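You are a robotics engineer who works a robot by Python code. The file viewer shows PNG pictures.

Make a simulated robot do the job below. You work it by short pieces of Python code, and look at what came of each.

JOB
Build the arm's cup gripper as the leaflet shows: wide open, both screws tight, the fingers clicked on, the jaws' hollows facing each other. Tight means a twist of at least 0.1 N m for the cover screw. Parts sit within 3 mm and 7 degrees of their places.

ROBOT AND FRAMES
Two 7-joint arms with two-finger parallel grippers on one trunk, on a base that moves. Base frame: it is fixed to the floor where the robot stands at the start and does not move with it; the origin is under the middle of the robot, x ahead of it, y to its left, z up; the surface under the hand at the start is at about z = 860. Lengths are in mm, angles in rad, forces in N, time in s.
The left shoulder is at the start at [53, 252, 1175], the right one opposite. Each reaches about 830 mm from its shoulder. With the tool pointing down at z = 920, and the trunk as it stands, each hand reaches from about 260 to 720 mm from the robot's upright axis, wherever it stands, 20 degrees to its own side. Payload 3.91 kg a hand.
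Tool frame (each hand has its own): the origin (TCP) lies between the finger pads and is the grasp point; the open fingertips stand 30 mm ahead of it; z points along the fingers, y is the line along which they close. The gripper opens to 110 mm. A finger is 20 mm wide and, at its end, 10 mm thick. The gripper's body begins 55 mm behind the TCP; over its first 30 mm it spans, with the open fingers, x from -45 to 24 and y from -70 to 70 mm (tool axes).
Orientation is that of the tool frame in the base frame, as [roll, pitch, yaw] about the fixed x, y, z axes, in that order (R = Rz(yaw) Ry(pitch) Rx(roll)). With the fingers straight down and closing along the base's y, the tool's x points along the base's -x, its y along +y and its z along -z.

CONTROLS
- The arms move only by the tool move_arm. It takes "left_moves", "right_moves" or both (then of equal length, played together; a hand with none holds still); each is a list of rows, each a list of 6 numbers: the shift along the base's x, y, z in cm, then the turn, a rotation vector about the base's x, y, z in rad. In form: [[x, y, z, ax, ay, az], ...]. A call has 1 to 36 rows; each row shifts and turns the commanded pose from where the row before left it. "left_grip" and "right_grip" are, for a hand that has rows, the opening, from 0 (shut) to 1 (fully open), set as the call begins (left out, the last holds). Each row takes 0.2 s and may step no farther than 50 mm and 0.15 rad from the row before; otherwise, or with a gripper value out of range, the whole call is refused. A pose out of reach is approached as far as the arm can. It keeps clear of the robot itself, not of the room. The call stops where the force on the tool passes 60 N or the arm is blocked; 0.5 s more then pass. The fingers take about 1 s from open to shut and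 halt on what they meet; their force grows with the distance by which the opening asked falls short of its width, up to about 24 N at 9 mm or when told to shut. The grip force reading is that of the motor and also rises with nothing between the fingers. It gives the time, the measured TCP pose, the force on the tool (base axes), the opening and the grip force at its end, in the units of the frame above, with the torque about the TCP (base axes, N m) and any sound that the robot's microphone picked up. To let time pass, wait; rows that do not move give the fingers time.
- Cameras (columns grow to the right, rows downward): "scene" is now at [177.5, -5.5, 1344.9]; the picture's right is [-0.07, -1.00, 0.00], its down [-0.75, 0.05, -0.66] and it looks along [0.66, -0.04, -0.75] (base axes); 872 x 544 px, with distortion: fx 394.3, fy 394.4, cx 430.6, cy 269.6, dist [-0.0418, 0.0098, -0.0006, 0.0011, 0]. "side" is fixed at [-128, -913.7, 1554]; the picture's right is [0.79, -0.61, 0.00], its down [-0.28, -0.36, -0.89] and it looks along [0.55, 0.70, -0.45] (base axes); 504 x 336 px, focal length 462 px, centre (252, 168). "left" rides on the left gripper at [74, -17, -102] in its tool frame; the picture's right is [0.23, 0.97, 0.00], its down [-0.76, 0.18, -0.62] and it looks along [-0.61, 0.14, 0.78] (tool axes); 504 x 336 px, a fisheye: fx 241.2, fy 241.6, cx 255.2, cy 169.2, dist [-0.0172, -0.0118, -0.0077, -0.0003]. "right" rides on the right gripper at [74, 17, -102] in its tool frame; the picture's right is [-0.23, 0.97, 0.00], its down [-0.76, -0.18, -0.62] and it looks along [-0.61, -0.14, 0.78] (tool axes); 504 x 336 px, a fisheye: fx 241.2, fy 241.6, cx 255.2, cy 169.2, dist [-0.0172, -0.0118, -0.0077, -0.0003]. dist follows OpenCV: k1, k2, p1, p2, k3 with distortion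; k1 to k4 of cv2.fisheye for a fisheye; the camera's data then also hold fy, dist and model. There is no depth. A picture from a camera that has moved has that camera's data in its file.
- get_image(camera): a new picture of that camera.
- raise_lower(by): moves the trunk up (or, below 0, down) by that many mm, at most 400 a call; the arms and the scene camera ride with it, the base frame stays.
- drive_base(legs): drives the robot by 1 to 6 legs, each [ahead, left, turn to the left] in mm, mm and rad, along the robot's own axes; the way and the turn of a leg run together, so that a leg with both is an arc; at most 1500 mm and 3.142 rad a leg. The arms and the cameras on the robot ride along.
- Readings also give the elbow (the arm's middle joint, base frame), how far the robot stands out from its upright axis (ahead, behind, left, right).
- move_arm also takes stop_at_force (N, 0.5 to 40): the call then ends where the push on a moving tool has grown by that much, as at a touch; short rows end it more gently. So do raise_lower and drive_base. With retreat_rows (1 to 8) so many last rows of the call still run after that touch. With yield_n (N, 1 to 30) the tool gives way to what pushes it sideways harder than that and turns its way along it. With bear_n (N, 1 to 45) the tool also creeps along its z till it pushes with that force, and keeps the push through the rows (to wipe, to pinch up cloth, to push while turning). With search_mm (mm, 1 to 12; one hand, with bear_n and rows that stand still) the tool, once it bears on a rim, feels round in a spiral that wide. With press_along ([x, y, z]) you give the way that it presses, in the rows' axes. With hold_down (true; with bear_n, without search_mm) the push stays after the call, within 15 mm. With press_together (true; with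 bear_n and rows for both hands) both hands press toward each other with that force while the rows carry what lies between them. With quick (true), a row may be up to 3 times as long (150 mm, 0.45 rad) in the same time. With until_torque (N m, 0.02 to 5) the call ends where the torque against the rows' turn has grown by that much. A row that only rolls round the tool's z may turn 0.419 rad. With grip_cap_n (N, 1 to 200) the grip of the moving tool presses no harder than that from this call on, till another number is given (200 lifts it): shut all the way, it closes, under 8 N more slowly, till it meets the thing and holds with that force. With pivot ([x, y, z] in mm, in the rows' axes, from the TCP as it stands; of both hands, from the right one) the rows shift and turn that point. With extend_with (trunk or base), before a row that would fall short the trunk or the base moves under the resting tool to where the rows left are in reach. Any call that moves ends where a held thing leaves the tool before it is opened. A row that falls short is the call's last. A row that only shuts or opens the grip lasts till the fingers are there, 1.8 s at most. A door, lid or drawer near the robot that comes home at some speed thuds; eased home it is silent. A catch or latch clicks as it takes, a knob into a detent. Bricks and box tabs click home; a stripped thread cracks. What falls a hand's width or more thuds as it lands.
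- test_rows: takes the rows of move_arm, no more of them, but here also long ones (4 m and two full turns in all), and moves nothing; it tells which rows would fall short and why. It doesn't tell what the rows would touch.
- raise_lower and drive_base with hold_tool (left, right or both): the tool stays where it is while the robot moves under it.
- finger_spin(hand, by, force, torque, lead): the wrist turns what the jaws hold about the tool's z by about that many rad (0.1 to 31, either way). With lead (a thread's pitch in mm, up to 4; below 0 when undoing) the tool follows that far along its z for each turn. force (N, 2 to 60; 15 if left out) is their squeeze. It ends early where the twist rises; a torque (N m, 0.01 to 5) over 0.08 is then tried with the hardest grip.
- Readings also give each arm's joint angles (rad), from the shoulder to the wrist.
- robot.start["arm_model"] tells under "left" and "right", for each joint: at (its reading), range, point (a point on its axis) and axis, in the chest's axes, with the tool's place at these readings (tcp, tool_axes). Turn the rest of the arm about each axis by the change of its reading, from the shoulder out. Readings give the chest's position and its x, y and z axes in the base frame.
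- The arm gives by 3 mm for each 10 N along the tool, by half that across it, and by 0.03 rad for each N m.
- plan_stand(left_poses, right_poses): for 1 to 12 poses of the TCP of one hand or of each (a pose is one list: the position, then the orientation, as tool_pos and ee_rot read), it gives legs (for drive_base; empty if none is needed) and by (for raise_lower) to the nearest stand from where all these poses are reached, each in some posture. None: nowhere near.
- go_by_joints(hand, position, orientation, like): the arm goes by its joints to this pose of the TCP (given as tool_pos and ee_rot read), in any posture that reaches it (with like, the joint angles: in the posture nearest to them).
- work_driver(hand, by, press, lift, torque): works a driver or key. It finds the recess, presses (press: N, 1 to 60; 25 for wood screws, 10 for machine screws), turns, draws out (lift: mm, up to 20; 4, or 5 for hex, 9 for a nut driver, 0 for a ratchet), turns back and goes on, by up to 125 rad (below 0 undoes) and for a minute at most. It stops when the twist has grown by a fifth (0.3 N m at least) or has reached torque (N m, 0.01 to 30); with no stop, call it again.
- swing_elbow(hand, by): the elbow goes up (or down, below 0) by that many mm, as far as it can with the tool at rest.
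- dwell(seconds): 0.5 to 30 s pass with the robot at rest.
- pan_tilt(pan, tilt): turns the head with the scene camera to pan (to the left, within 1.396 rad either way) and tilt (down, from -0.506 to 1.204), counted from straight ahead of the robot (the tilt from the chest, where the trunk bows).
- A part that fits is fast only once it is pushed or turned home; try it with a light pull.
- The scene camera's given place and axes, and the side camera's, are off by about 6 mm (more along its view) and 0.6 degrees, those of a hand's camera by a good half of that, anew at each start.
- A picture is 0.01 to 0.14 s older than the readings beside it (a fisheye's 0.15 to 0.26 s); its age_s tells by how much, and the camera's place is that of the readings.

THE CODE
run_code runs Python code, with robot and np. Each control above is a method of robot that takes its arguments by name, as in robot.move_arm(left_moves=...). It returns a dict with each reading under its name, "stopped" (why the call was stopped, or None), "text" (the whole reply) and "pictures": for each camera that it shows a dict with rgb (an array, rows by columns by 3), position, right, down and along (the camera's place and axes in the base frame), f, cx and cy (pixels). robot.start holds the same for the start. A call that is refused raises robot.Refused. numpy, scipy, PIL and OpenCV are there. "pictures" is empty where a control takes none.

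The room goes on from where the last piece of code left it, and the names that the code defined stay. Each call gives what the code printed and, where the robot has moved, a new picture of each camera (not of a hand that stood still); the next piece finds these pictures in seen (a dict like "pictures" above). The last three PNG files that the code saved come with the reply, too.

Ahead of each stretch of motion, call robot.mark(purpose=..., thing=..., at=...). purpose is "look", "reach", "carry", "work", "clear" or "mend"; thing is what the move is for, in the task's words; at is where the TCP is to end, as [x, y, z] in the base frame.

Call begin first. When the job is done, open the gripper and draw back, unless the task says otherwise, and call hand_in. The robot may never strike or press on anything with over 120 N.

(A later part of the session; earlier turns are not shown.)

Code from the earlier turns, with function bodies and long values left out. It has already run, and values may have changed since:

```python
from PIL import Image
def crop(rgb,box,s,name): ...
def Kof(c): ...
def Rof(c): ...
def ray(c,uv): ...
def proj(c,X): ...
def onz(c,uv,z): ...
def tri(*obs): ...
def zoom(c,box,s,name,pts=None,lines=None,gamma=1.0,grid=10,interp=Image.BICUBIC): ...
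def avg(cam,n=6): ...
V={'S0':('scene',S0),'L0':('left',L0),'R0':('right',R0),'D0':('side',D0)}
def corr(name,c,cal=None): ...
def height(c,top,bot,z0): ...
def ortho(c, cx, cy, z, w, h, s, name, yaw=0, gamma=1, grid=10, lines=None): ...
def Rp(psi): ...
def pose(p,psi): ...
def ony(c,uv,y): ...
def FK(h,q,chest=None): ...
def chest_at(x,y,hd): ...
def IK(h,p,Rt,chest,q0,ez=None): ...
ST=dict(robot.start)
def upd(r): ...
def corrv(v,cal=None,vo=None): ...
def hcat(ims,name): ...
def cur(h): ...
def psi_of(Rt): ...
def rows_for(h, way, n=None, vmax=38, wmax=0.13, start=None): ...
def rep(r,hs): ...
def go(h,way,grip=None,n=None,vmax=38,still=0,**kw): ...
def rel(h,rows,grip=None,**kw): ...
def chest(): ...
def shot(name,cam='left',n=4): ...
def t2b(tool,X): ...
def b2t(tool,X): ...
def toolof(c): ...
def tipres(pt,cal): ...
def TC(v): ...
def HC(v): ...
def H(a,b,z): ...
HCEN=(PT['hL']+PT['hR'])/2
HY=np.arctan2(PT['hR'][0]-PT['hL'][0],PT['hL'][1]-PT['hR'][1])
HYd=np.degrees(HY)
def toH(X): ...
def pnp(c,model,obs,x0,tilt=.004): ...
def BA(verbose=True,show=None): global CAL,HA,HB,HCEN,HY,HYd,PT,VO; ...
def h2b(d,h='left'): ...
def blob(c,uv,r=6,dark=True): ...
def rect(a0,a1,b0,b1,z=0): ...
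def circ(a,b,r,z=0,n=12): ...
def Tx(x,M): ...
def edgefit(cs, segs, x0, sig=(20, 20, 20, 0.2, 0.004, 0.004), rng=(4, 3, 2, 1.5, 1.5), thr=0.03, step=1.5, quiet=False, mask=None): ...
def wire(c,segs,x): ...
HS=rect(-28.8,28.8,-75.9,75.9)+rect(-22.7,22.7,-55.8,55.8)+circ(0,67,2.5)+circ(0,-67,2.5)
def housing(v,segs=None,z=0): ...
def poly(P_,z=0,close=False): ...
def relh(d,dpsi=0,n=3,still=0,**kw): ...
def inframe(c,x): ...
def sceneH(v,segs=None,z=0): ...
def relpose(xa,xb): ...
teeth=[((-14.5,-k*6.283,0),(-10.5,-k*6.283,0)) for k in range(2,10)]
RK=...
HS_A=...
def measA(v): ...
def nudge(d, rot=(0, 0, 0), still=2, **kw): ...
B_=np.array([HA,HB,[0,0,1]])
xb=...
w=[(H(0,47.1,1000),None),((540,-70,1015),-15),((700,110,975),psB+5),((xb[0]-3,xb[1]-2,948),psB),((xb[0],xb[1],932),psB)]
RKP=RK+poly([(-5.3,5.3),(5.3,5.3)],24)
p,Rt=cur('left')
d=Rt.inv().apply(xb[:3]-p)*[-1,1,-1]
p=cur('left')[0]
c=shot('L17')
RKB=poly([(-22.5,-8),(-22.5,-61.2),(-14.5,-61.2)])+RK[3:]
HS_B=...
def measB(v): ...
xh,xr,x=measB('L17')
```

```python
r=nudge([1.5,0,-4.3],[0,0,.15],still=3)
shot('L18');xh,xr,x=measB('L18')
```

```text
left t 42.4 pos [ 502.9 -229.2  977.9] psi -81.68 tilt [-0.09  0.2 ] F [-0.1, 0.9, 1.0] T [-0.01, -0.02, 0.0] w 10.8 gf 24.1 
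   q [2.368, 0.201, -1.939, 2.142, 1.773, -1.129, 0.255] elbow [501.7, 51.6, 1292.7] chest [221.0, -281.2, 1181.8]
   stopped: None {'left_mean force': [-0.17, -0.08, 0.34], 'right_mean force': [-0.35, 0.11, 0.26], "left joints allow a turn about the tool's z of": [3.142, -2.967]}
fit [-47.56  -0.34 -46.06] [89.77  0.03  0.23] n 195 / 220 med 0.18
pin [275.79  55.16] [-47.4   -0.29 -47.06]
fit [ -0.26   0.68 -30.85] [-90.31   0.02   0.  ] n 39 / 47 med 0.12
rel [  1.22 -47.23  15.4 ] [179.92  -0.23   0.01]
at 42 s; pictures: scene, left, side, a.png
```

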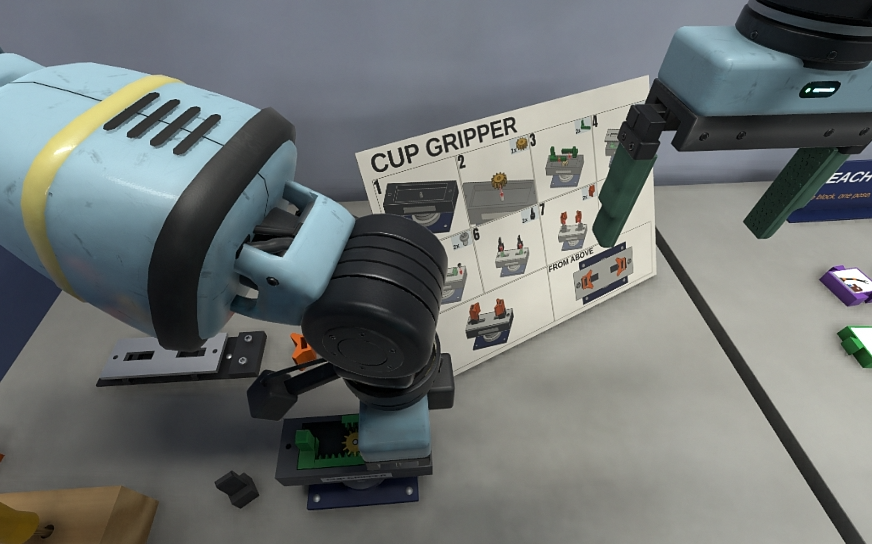

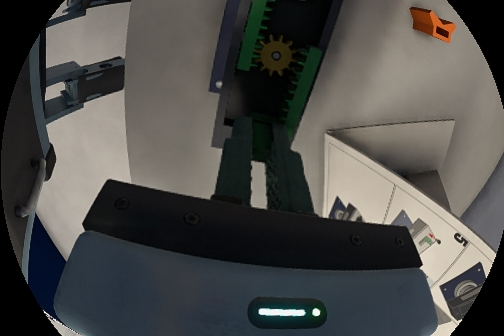

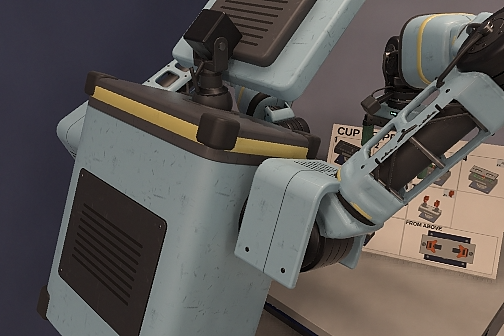

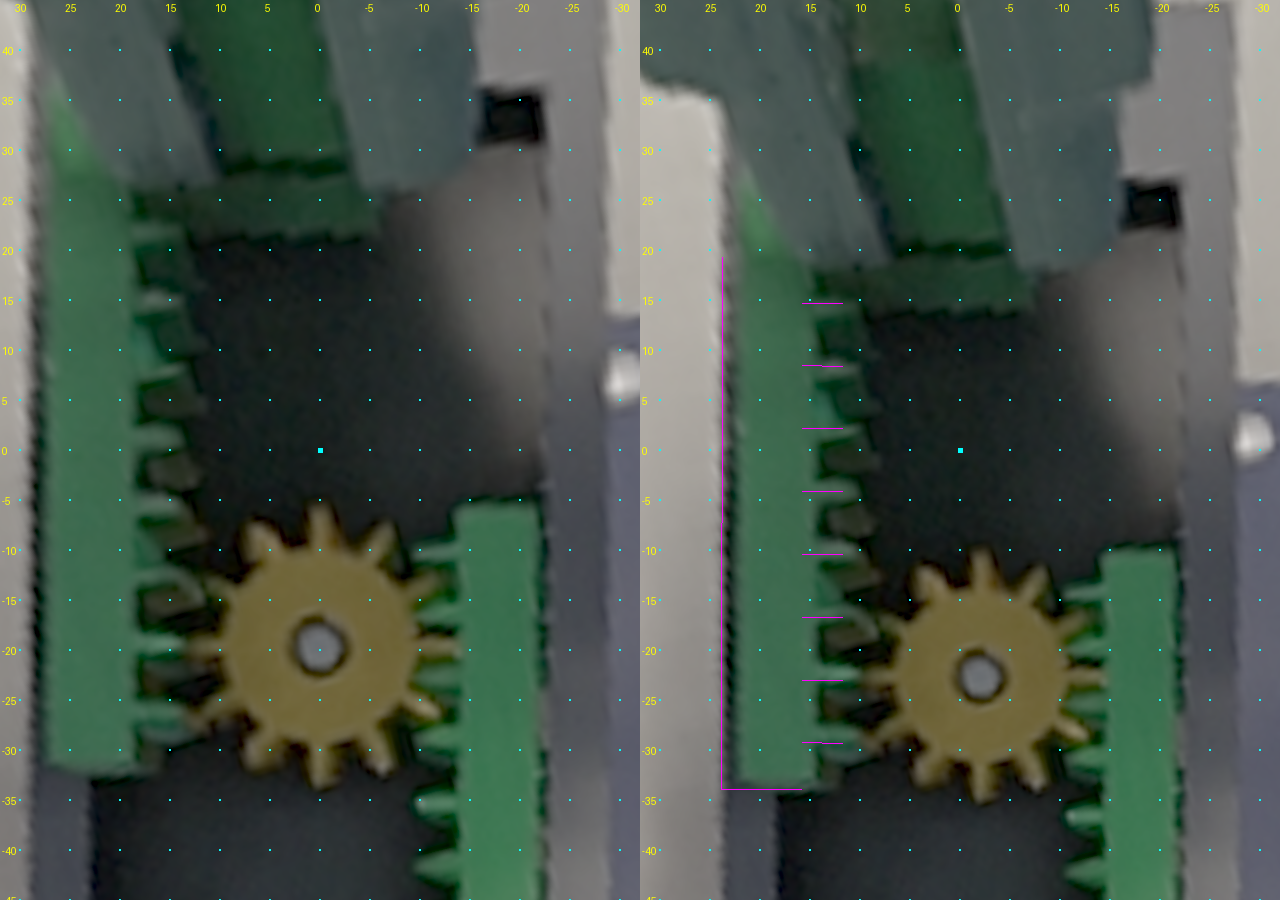

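```python
r=rel('left',[(np.array([-.7,.7,0])@B_).tolist(),[0,0,-.5]]+[[0,0,-2]]*9,stop_at_force=4)
c=shot('L19');xh,xr,x=measB('L19')
```

```text
left t 43.8 pos [ 502.8 -229.2  977.9] psi -81.68 tilt [-0.09  0.2 ] F [1.5, 0.1, 0.3] T [0.02, 0.0, -0.04] w 10.8 gf 23.9 
   q [2.368, 0.202, -1.939, 2.142, 1.773, -1.131, 0.255] elbow [501.6, 53.5, 1292.7] chest [221.0, -281.2, 1181.7]
   stopped: stopped in row 4 (left hand): the force on the tool changed by as much as was asked; the commanded pose now lies on the row's line, as far along as the tool got {"left joints allow a turn about the tool's z of": [3.142, -2.967], 'stopped in row 4 (left hand)': "the force on the tool changed by as much as was asked; the commanded pose now lies on the row's line, as far along as the tool got"}
fit [-47.43  -0.31 -45.94] [89.81  0.    0.26] n 192 / 220 med 0.17
pin [275.74  55.35] [-47.29  -0.3  -46.94]
fit [ -0.37   0.7  -30.71] [-90.29   0.02   0.  ] n 40 / 47 med 0.12
rel [  1.17 -46.99  15.44] [179.9   -0.25  -0.02]
at 44 s; pictures: scene, side, a.png
```

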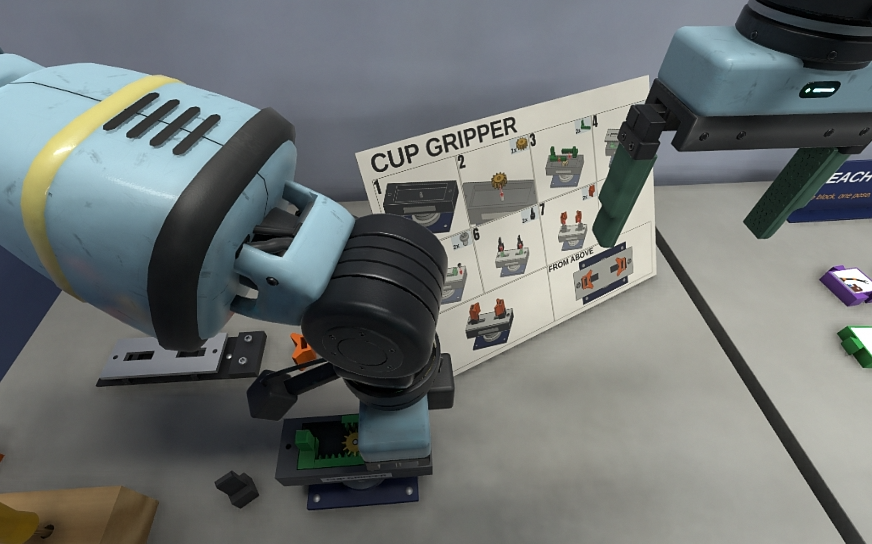

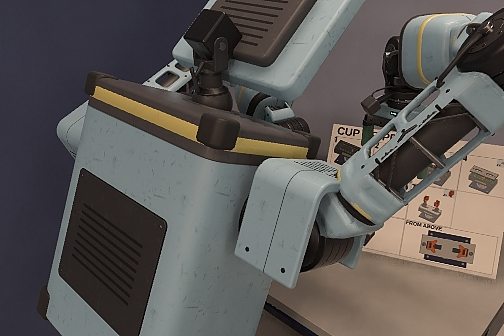

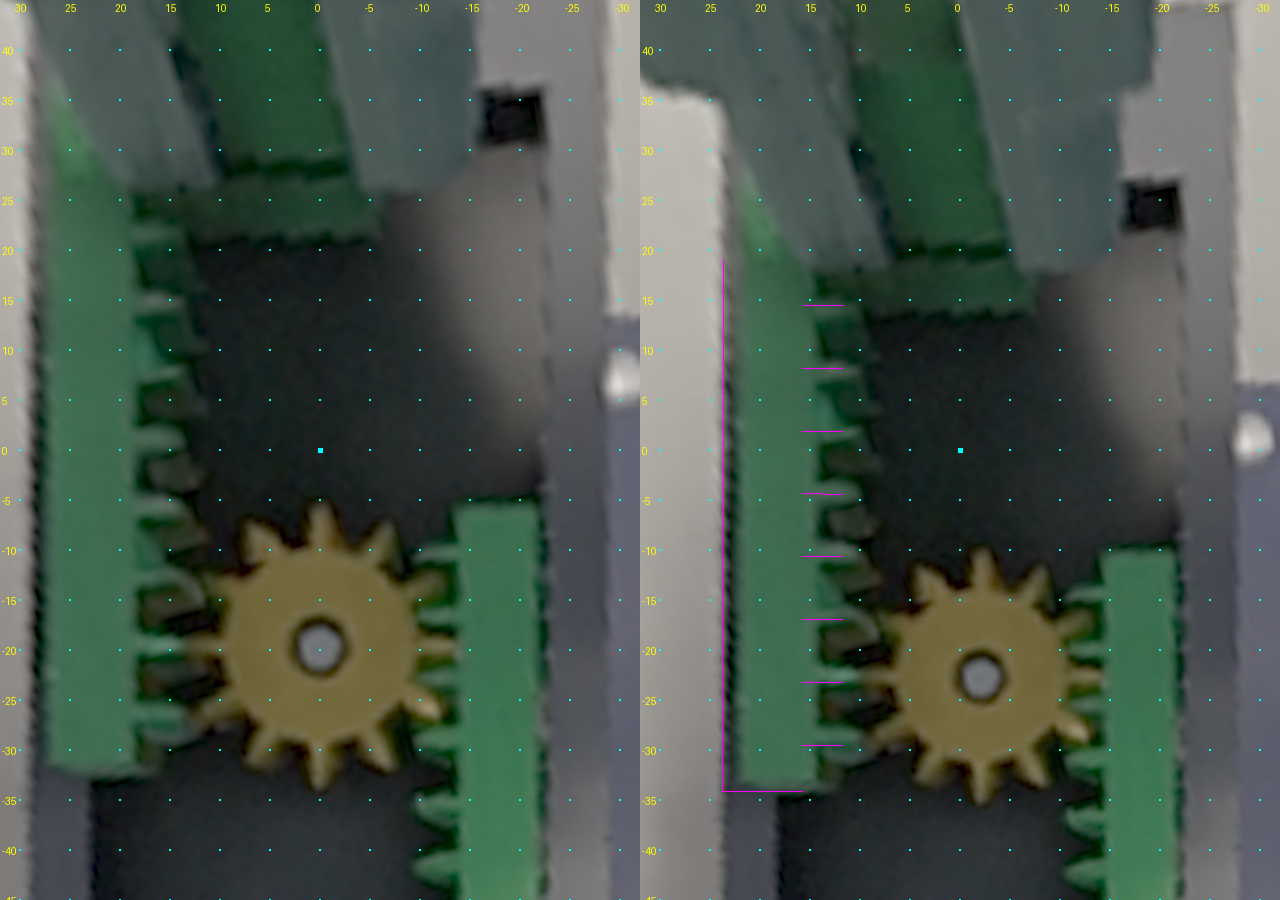

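```python
r=nudge([-.8,.7,0],still=2)
shot('L20');xh,xr,x=measB('L20')
```

```text
left t 44.4 pos [ 500.2 -226.8  978.3] psi -81.68 tilt [-0.09  0.2 ] F [-0.4, -0.4, -0.6] T [-0.06, 0.01, 0.01] w 10.8 gf 23.9 
   q [2.368, 0.208, -1.941, 2.15, 1.772, -1.131, 0.257] elbow [503.7, 54.6, 1291.8] chest [221.1, -281.2, 1181.8]
   stopped: None {'left_mean force': [0.02, 0.02, -0.05], 'right_mean force': [-0.32, -0.37, 0.06], "left joints allow a turn about the tool's z of": [3.316, -2.967]}
fit [-45.47   0.66 -45.88] [89.82  0.06  0.2 ] n 187 / 220 med 0.18
pin [276.4   58.77] [-45.25   0.66 -46.88]
fit [ -0.     0.03 -33.77] [-90.33  -0.01  -0.  ] n 46 / 47 med 0.13
rel [ -0.47 -45.43  12.27] [179.85  -0.2    0.06]
at 44 s; pictures: scene, side, a.png
```

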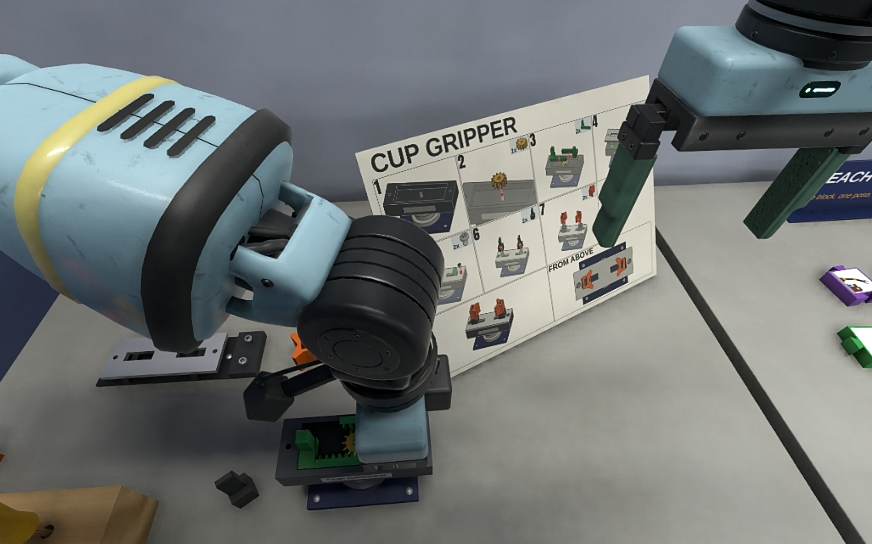

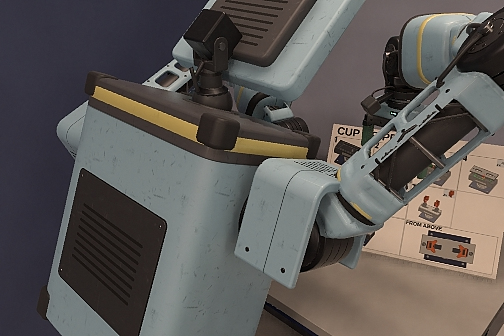

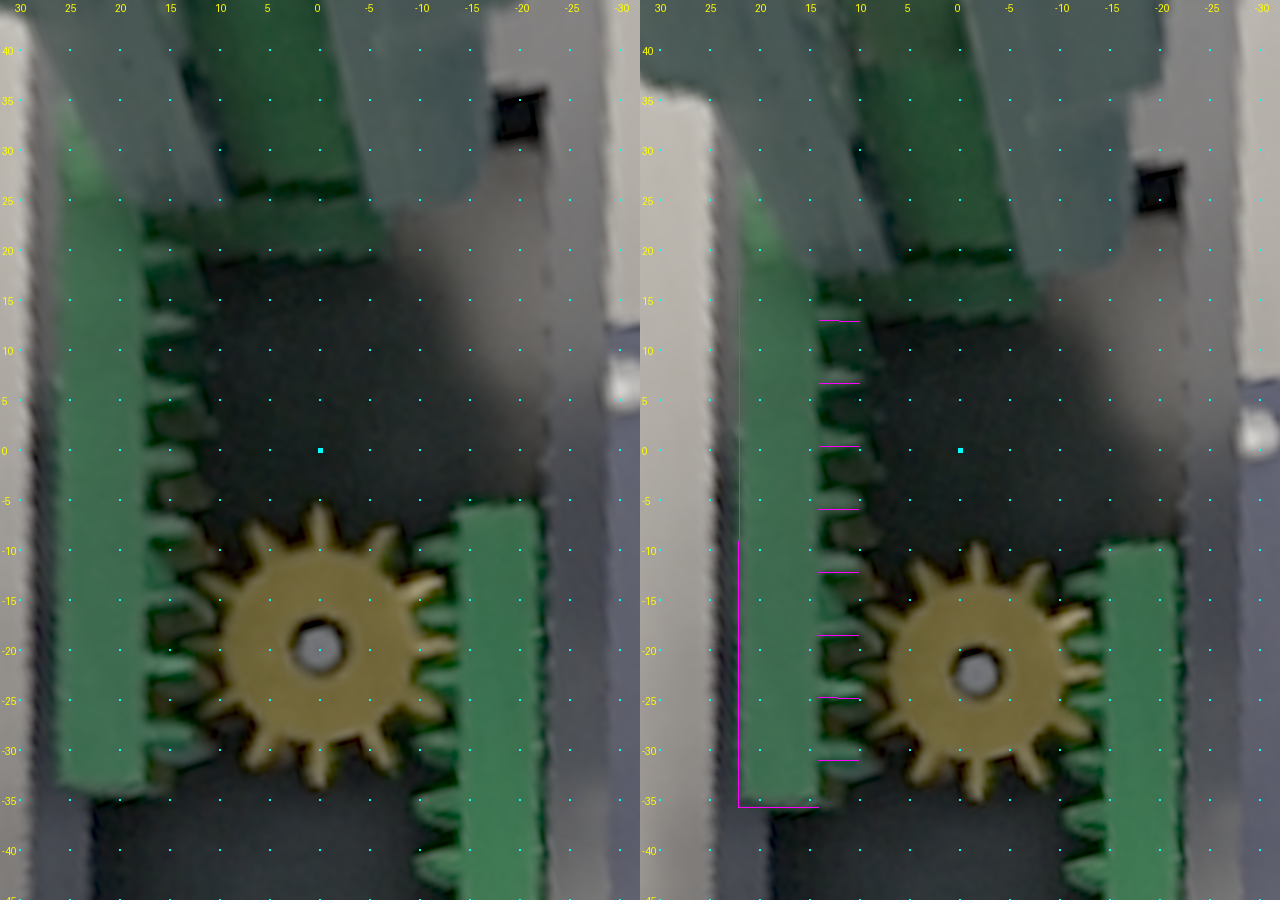

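```python
r=rel('left',[(np.array([0,-.7,-1])@B_).tolist(),[0,0,-.5]]+[[0,0,-2]]*9,stop_at_force=5)
c=shot('L21');xh,xr,x=measB('L21')
```

```text
left t 46.7 pos [ 500.7 -228.4  965.9] psi -81.68 tilt [-0.09  0.2 ] F [-0.9, -0.2, 0.1] T [0.03, -0.01, 0.02] w 10.8 gf 24.4 
   q [2.346, 0.195, -1.958, 2.143, 1.738, -1.119, 0.271] elbow [507.0, 52.1, 1285.5] chest [221.0, -281.2, 1181.7]
   stopped: stopped in row 9 (left hand): the force on the tool changed by as much as was asked; the commanded pose now lies on the row's line, as far along as the tool got {"left joints allow a turn about the tool's z of": [3.316, -2.967], 'stopped in row 9 (left hand)': "the force on the tool changed by as much as was asked; the commanded pose now lies on the row's line, as far along as the tool got"}
fit [-47.44   0.   -33.74] [89.82 -0.08  0.07] n 199 / 220 med 0.20
pin [277.65  61.03] [-46.45   0.05 -34.74]
fit [  1.14   0.15 -33.6 ] [-89.88  -0.01  -0.01] n 46 / 47 med 0.25
rel [  0.3  -48.58   0.21] [-179.7    -0.08   -0.07]
at 47 s; pictures: scene, left, side, a.png
```

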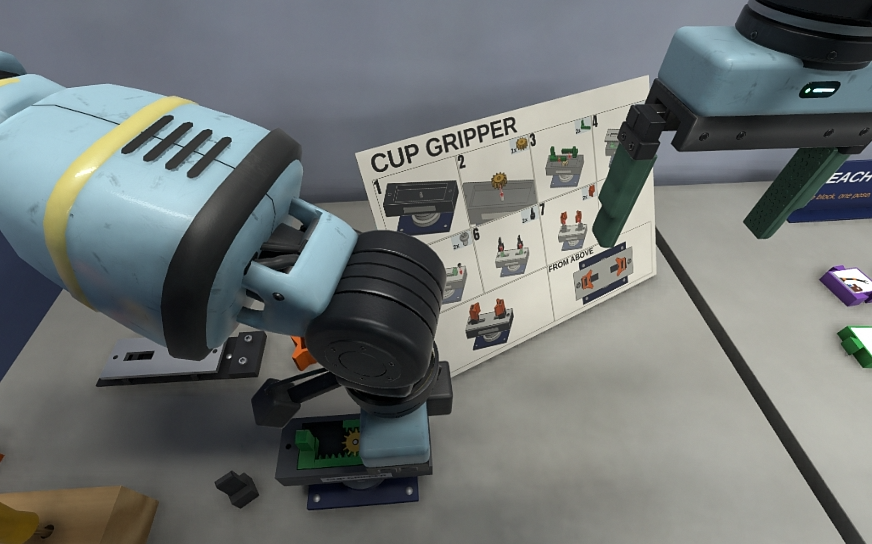

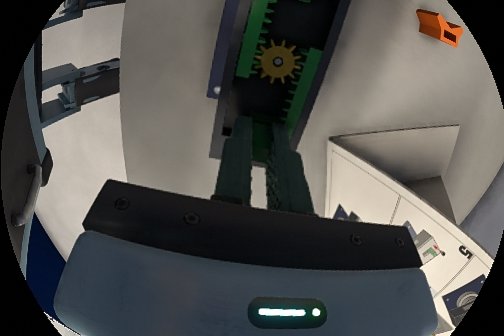

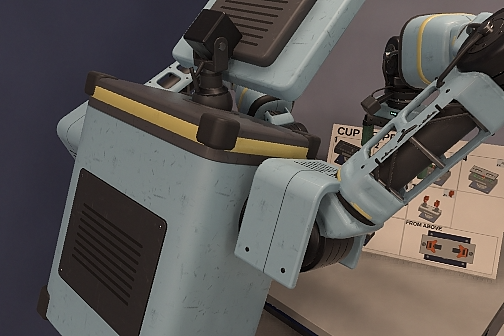

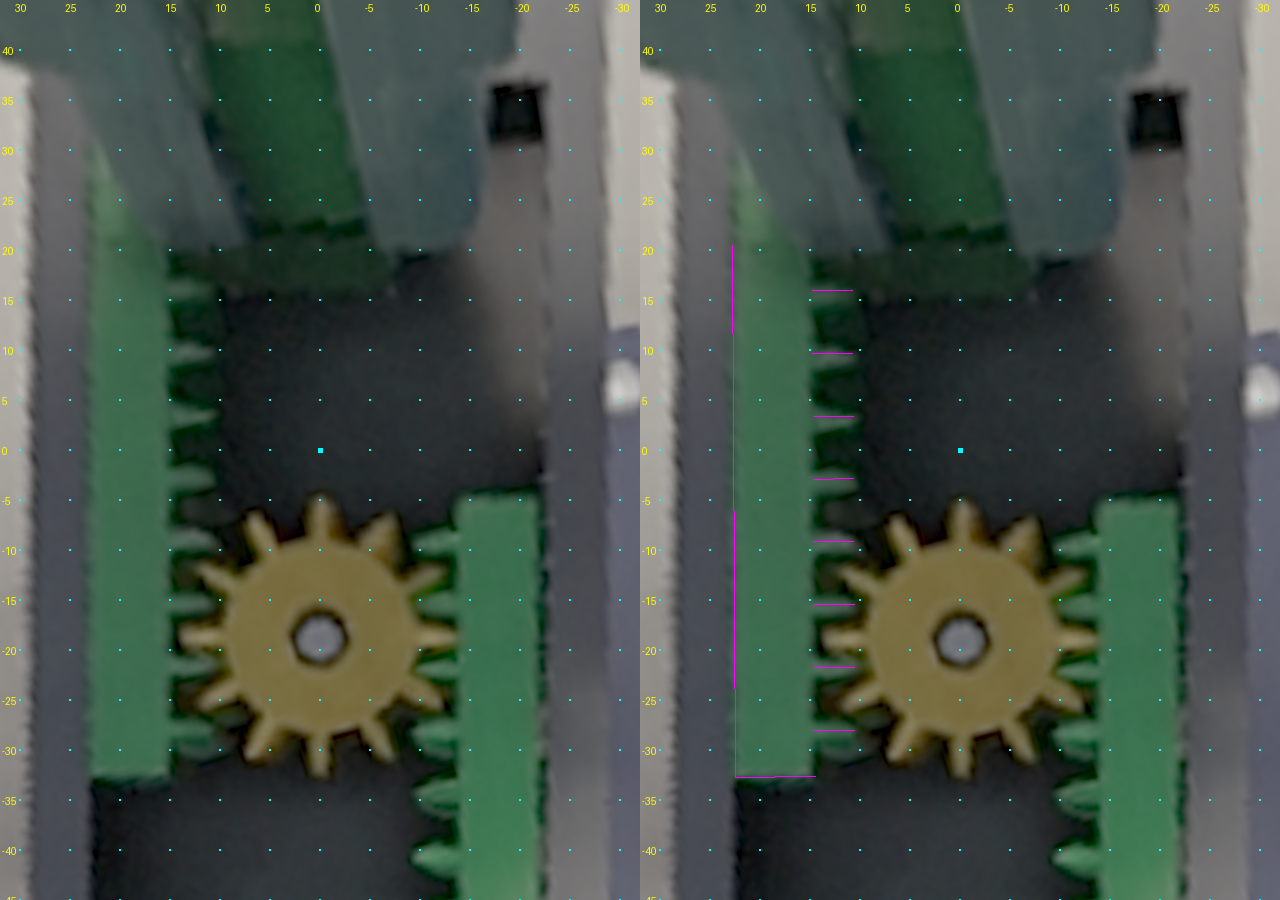

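```python
CV=rect(-28.8,28.8,-75.9,75.9)+rect(-6.5,6.5,16.5,53.8)+rect(-6.5,6.5,-53.8,-16.5)+circ(0,67,2.8)+circ(0,-67,2.8)
vc=(PT['vL']+PT['vR'])/2
c=corrv('L15');xv=edgefit(c,CV,np.r_[vc,HY,0,0]);xs=edgefit(corrv('S15'),CV,np.r_[vc,HY,0,0],sig=(3,3,.3,.02,.001,.001),rng=(2,1.5,1.2))
zoom(c,(40,0,140,205),6,'a.png',gamma=.6)
ims=[ortho(inframe(c,xv),0,-15,0,210,90,7,None,grid=5,gamma=.6),ortho(inframe(corrv('S15'),xs),0,-15,0,210,90,7,None,grid=5,gamma=.6)]
def vcat(ims,name):
    o=Image.new('RGB',(max(i.width for i in ims),sum(i.height for i in ims)));y=0
    for i in ims:o.paste(i,(0,y));y+=i.height
    o.save(name)
vcat(ims,'b.png');print(inframe(c,xv)['position'],inframe(corrv('S15'),xs)['position'])
```

```text
fit [605.25 105.38 875.84] [ 8.2  -0.21 -0.04] n 428 / 430 med 0.13
fit [604.04 105.84 877.79] [ 8.3  -0.06 -0.03] n 427 / 430 med 0.08
[136.59  86.94 155.13] [-284.52 -335.59  462.18]
at 47 s; pictures: a.png, b.png
```

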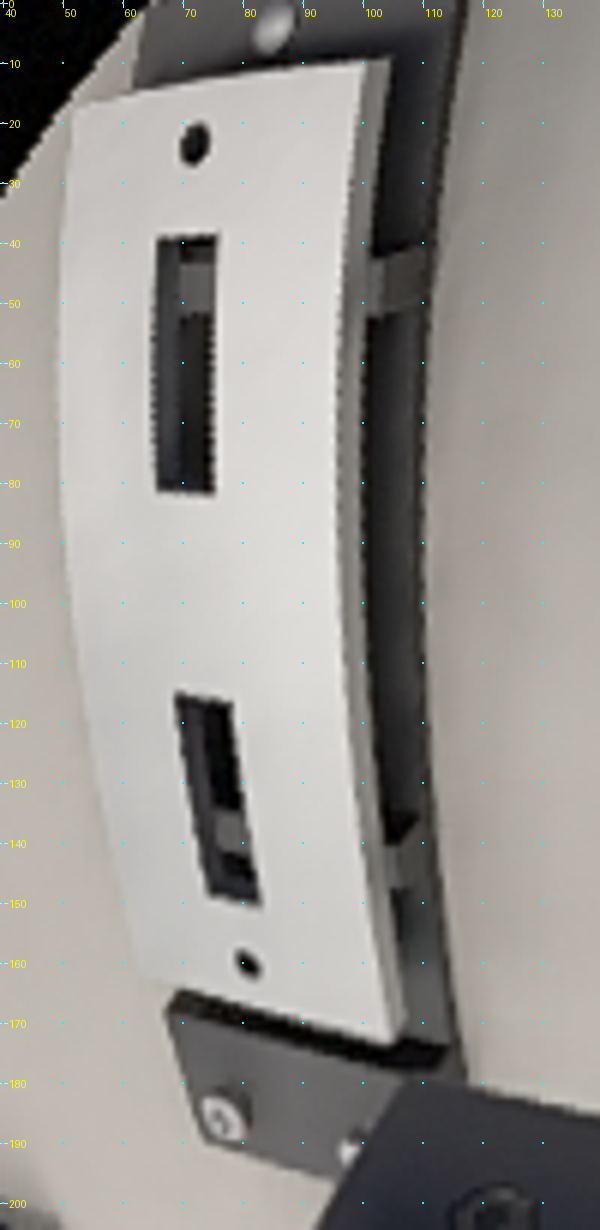

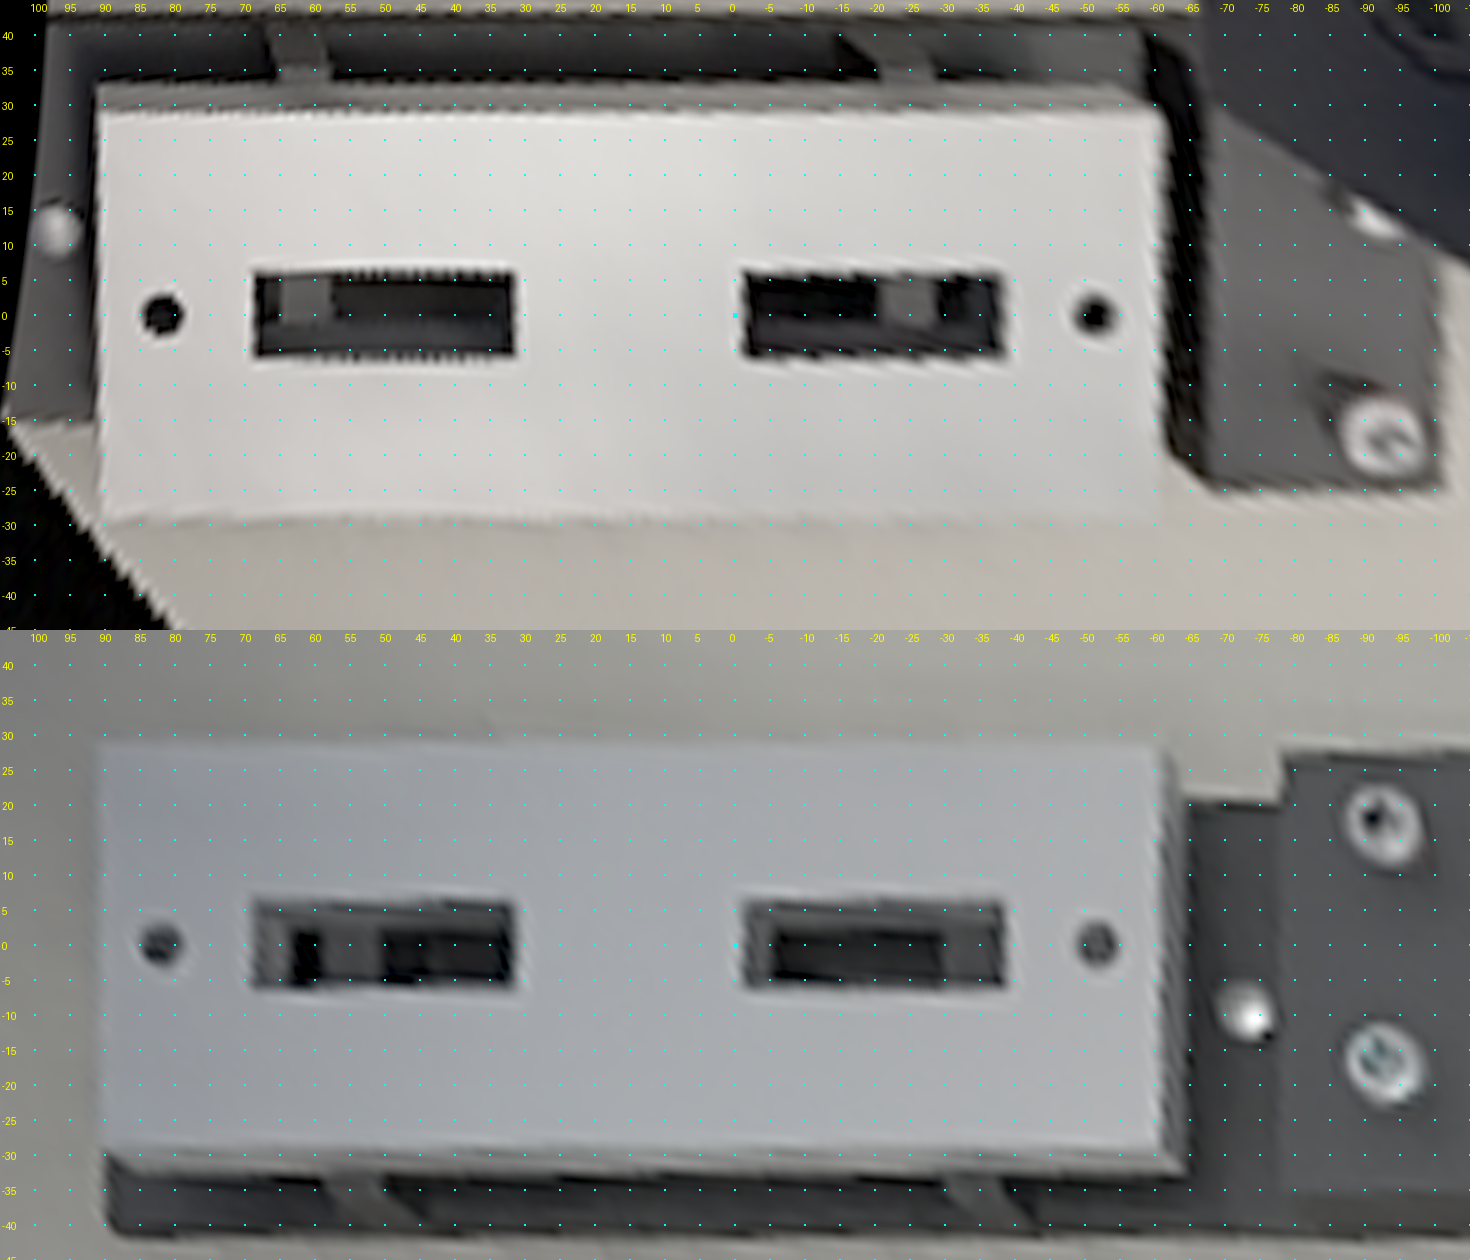

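```python
robot.mark(purpose='clear',thing='second rack',at=H(0,-47.1,1000).tolist())
r=rel('left',[[0,0,0]],grip=26/110)
robot.mark(purpose='reach',thing='cover',at=[604.3,105.7,902])
r=go('left',[(H(0,-47.1,998),None),((545,-130,1008),None),((598,85,960),None),((604.3,105.7,918),HYd-90)],grip=76/110,still=3)
CV=rect(-28.9,28.9,-75.9,75.9)+rect(-6.5,6.5,16.3,53.7)+rect(-6.5,6.5,-53.7,-16.3)+circ(0,67,3)+circ(0,-67,3)
def inhand(v,X):
    p,Rt=toolof(V[v][1]);return Rt.inv().apply(np.array(X)-p)*[-1,1,-1]
c=shot('L22');cs=shot('S22','scene')
x=edgefit(HC('L22'),CV,np.r_[inhand('L22',xs[:3]),np.pi/2,0,0])
zoom(c,(150,0,400,220),5,'a.png',grid=10,gamma=.7,lines=wire(HC('L22'),CV,x))
ortho(sceneH('S22',HS[:4]+HS[8:]),0,0,-1,164,70,9.5,'c.png',grid=5,gamma=.7)
```

```text
left t 47.3 pos [ 501.2 -229.9  967.1] psi -81.68 tilt [-0.09  0.2 ] F [0.3, 0.4, -0.4] T [0.01, -0.01, 0.01] w 25.7 gf 0.0 
   q [2.346, 0.195, -1.958, 2.145, 1.737, -1.119, 0.272] elbow [507.0, 52.1, 1285.5] chest [221.0, -281.2, 1181.8]
   stopped: None {'left_mean force': [-0.07, 0.01, 0.19], 'right_mean force': [0.16, -0.12, 0.19], "left joints allow a turn about the tool's z of": [3.316, -2.967]}
left t 50.6 pos [604.  107.3 916.7] psi -81.68 tilt [-0.13  0.07] F [-0.4, -1.3, 0.4] T [0.03, 0.02, 0.0] w 76.6 gf 0.1 
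   q [2.265, 1.0, -2.161, 1.868, 1.632, -1.203, -0.757] elbow [360.1, 261.4, 1216.5] chest [221.1, -281.2, 1181.7]
   stopped: None {'left_mean force': [0.27, -0.01, 0.0], 'right_mean force': [0.25, 0.0, 0.18], "left joints allow a turn about the tool's z of": [2.269, -3.665]}
fit [  1.5   -0.25 -39.34] [89.83  0.13  0.05] n 423 / 430 med 0.13
fit [ 495.32 -181.87  930.97] [ 8.34 -0.   -0.01] n 301 / 302 med 0.13
at 51 s; pictures: scene, left, side, a.png, c.png
```

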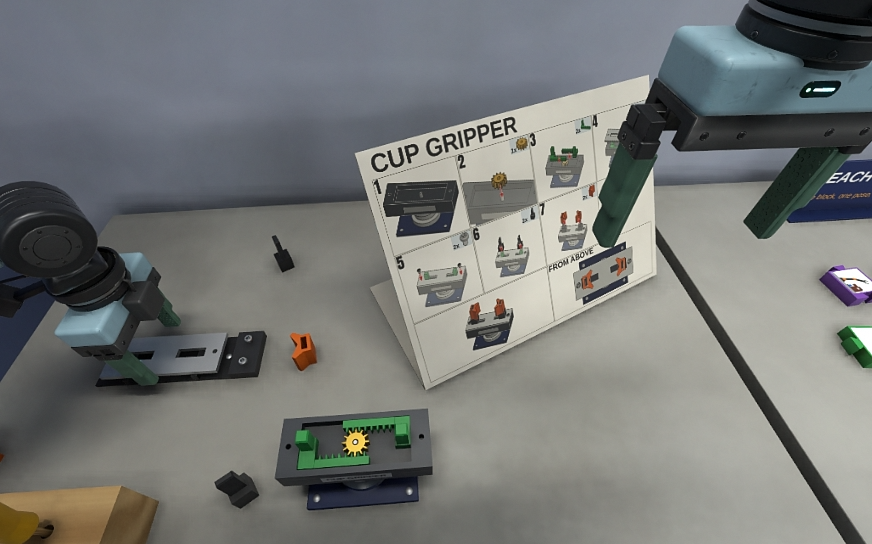

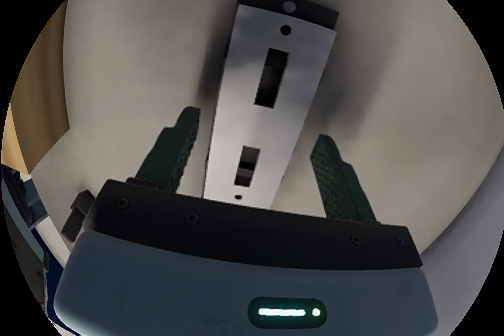

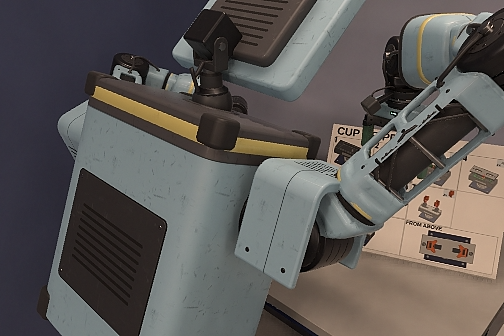

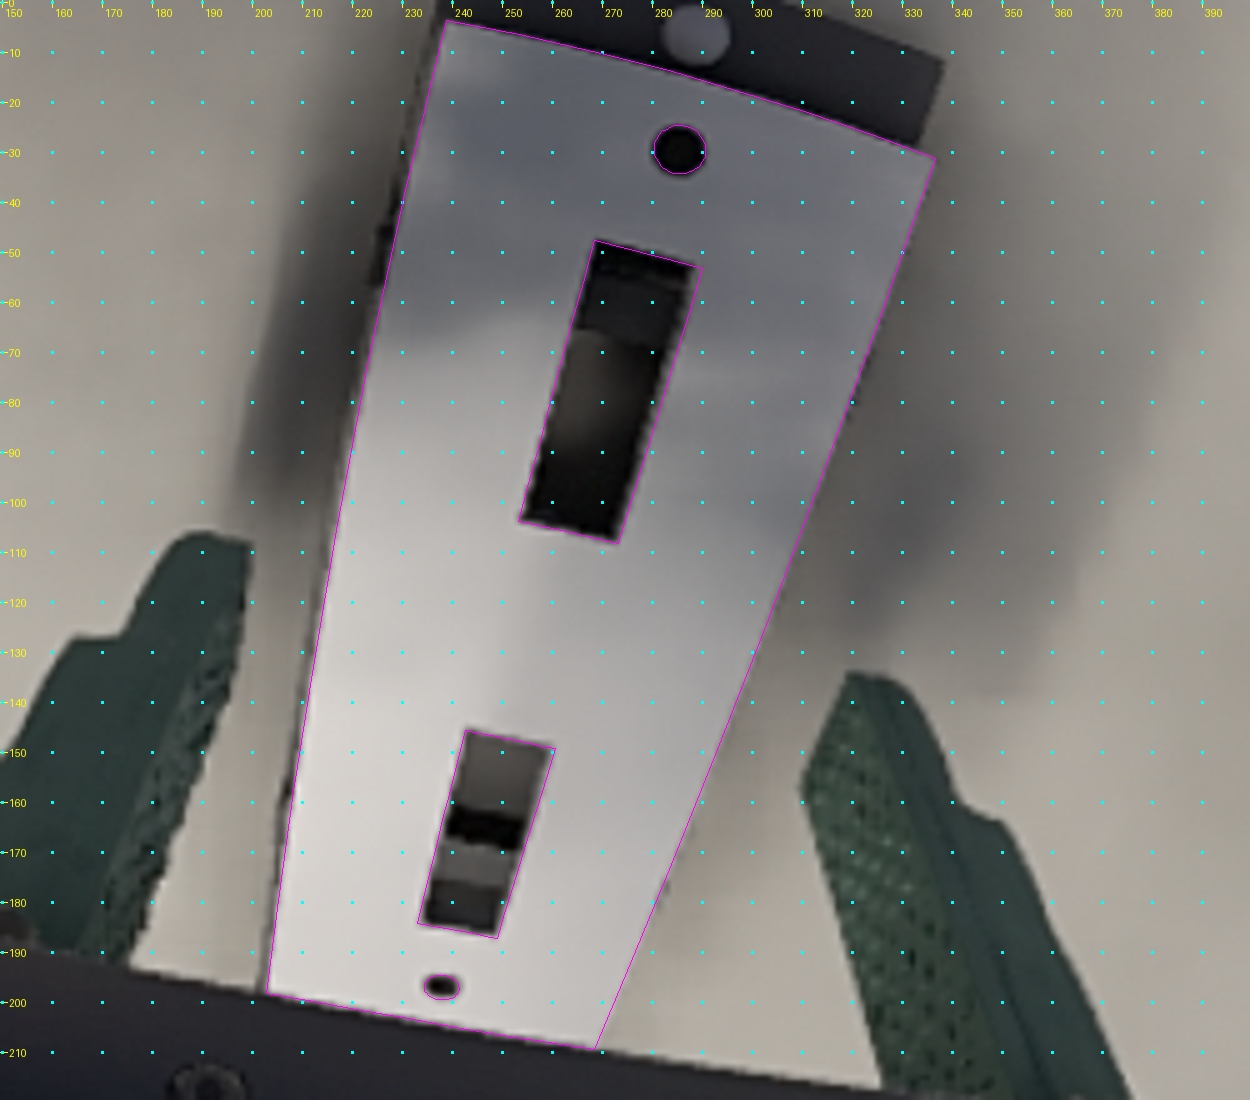

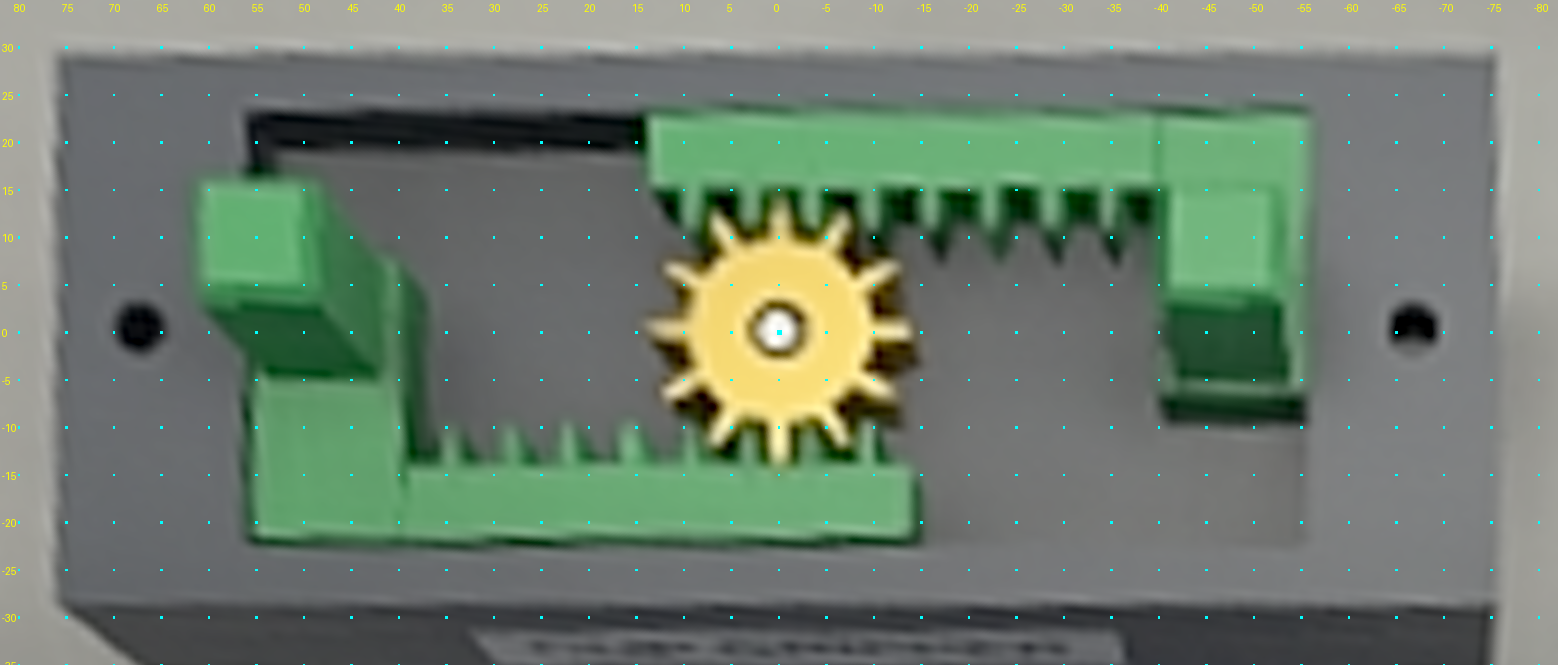

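```python
r=relh([1.0,-.4,-14.8],-0.15,still=2)
shot('L23');x=edgefit(HC('L23'),CV,np.r_[inhand('L23',xs[:3]),np.pi/2,0,0])
if -25.6<x[2]<-23.7:
    r=rel('left',[[0,0,0]],grip=0)
    c=shot('L23');xc=edgefit(HC('L23'),CV,x)
```

```text
left t 51.7 pos [603.7 105.5 901.3] psi -81.57 tilt [-0.13  0.07] F [0.0, 1.2, 0.7] T [-0.04, 0.01, -0.01] w 76.6 gf 0.0 
   q [2.204, 1.002, -2.124, 1.862, 1.593, -1.194, -0.744] elbow [359.9, 263.6, 1205.2] chest [219.9, -281.1, 1180.8]
   stopped: None {'left_mean force': [0.39, 0.26, 0.01], 'right_mean force': [-0.09, -0.24, 0.1], "left joints allow a turn about the tool's z of": [2.269, -3.665]}
fit [ -0.12   0.86 -23.53] [89.8   0.17  0.13] n 355 / 430 med 0.13
at 52 s; pictures: scene, left, side
```

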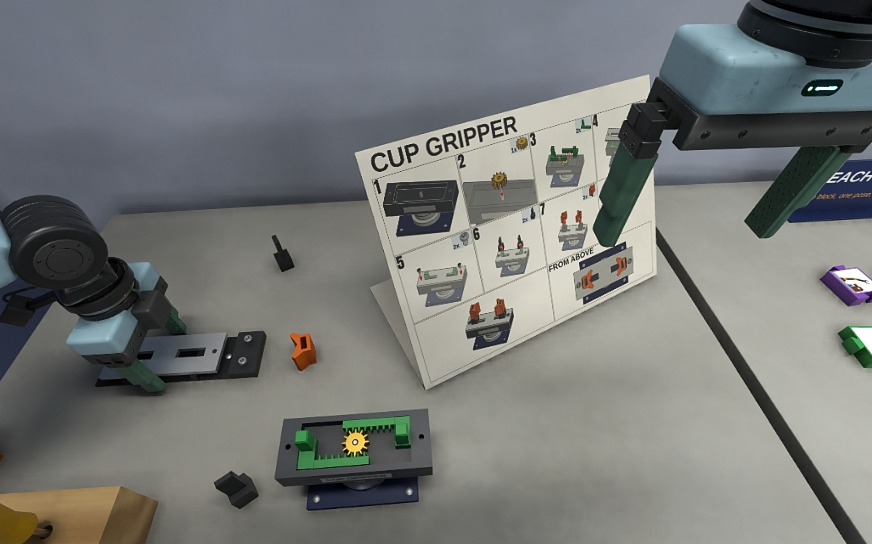

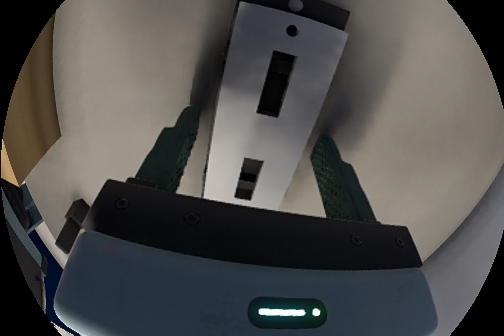

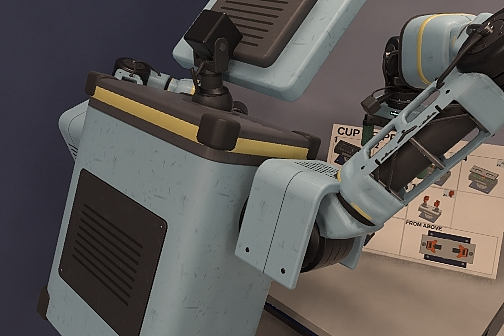

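```python
r=rel('left',[h2b([0,.4,.8]).tolist(),[0,0,0],[0,0,0]],grip=0)
assert 54<ST['left_width']<60 and ST['left_finger_force']>18
c=shot('L23');xc=edgefit(HC('L23'),CV,x)
robot.mark(purpose='carry',thing='cover',at=H(0,0,961).tolist())
p=cur('left')[0]
r=go('left',[(p+[-1,-2,35],None),((550,-10,1004),None),(H(3,12,1006),None),(H(0,0,997),HYd-90),(H(0,0,989),HYd-90)],still=3,vmax=32)
c=shot('L24');xc=edgefit(HC('L24'),CV,xc)
HO=rect(-28.8,28.8,-75.9,75.9)
cs=shot('S24','scene')
xh=np.r_[inhand('L24',HCEN),HY-np.radians(psi_of(toolof(V['L24'][1])[1])),0,0];print(xh)
PO=rect(-5,5,42,52,23.5)+rect(-5,5,-52.7,-42.7,23.5)
zoom(c,(170,0,400,220),5,'a.png',grid=10,gamma=.6,lines=wire(HC('L24'),HO+PO,xh))
zoom(cs,(245,380,445,520),8,'b.png',grid=10,gamma=.6)
```

```text
left t 52.9 pos [604.1 105.3 901.4] psi -81.45 tilt [-0.11 -0.05] F [-0.6, 0.0, -0.5] T [0.0, 0.01, 0.0] w 57.6 gf 24.3 
   q [2.203, 1.002, -2.122, 1.864, 1.59, -1.192, -0.742] elbow [359.9, 263.6, 1205.2] chest [220.0, -281.0, 1180.8]
   stopped: None {'left_mean force': [-0.06, 0.04, 0.19], 'right_mean force': [0.24, 0.34, -0.09], "left joints allow a turn about the tool's z of": [2.269, -3.665]}
fit [ -0.35   0.21 -23.6 ] [89.84  0.18  0.17] n 350 / 430 med 0.13
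left t 56.4 pos [ 494.2 -182.5  991.5] psi -81.45 tilt [-0.11 -0.05] F [-0.3, 0.4, -2.1] T [-0.04, 0.03, 0.03] w 57.6 gf 24.4 
   q [2.339, 0.382, -1.883, 2.257, 1.735, -1.229, 0.227] elbow [487.7, 111.0, 1278.6] chest [221.3, -283.0, 1181.7]
   stopped: None {'left_mean force': [-0.05, -0.04, -1.22], 'right_mean force': [0.15, 0.08, -0.06], "left joints allow a turn about the tool's z of": [3.142, -3.142]}
fit [ -0.25   0.26 -23.82] [89.88  0.13  0.07] n 338 / 430 med 0.24
[ -1.64   0.61 -59.28   1.57   0.     0.  ]
at 56 s; pictures: scene, left, side, a.png, b.png
```

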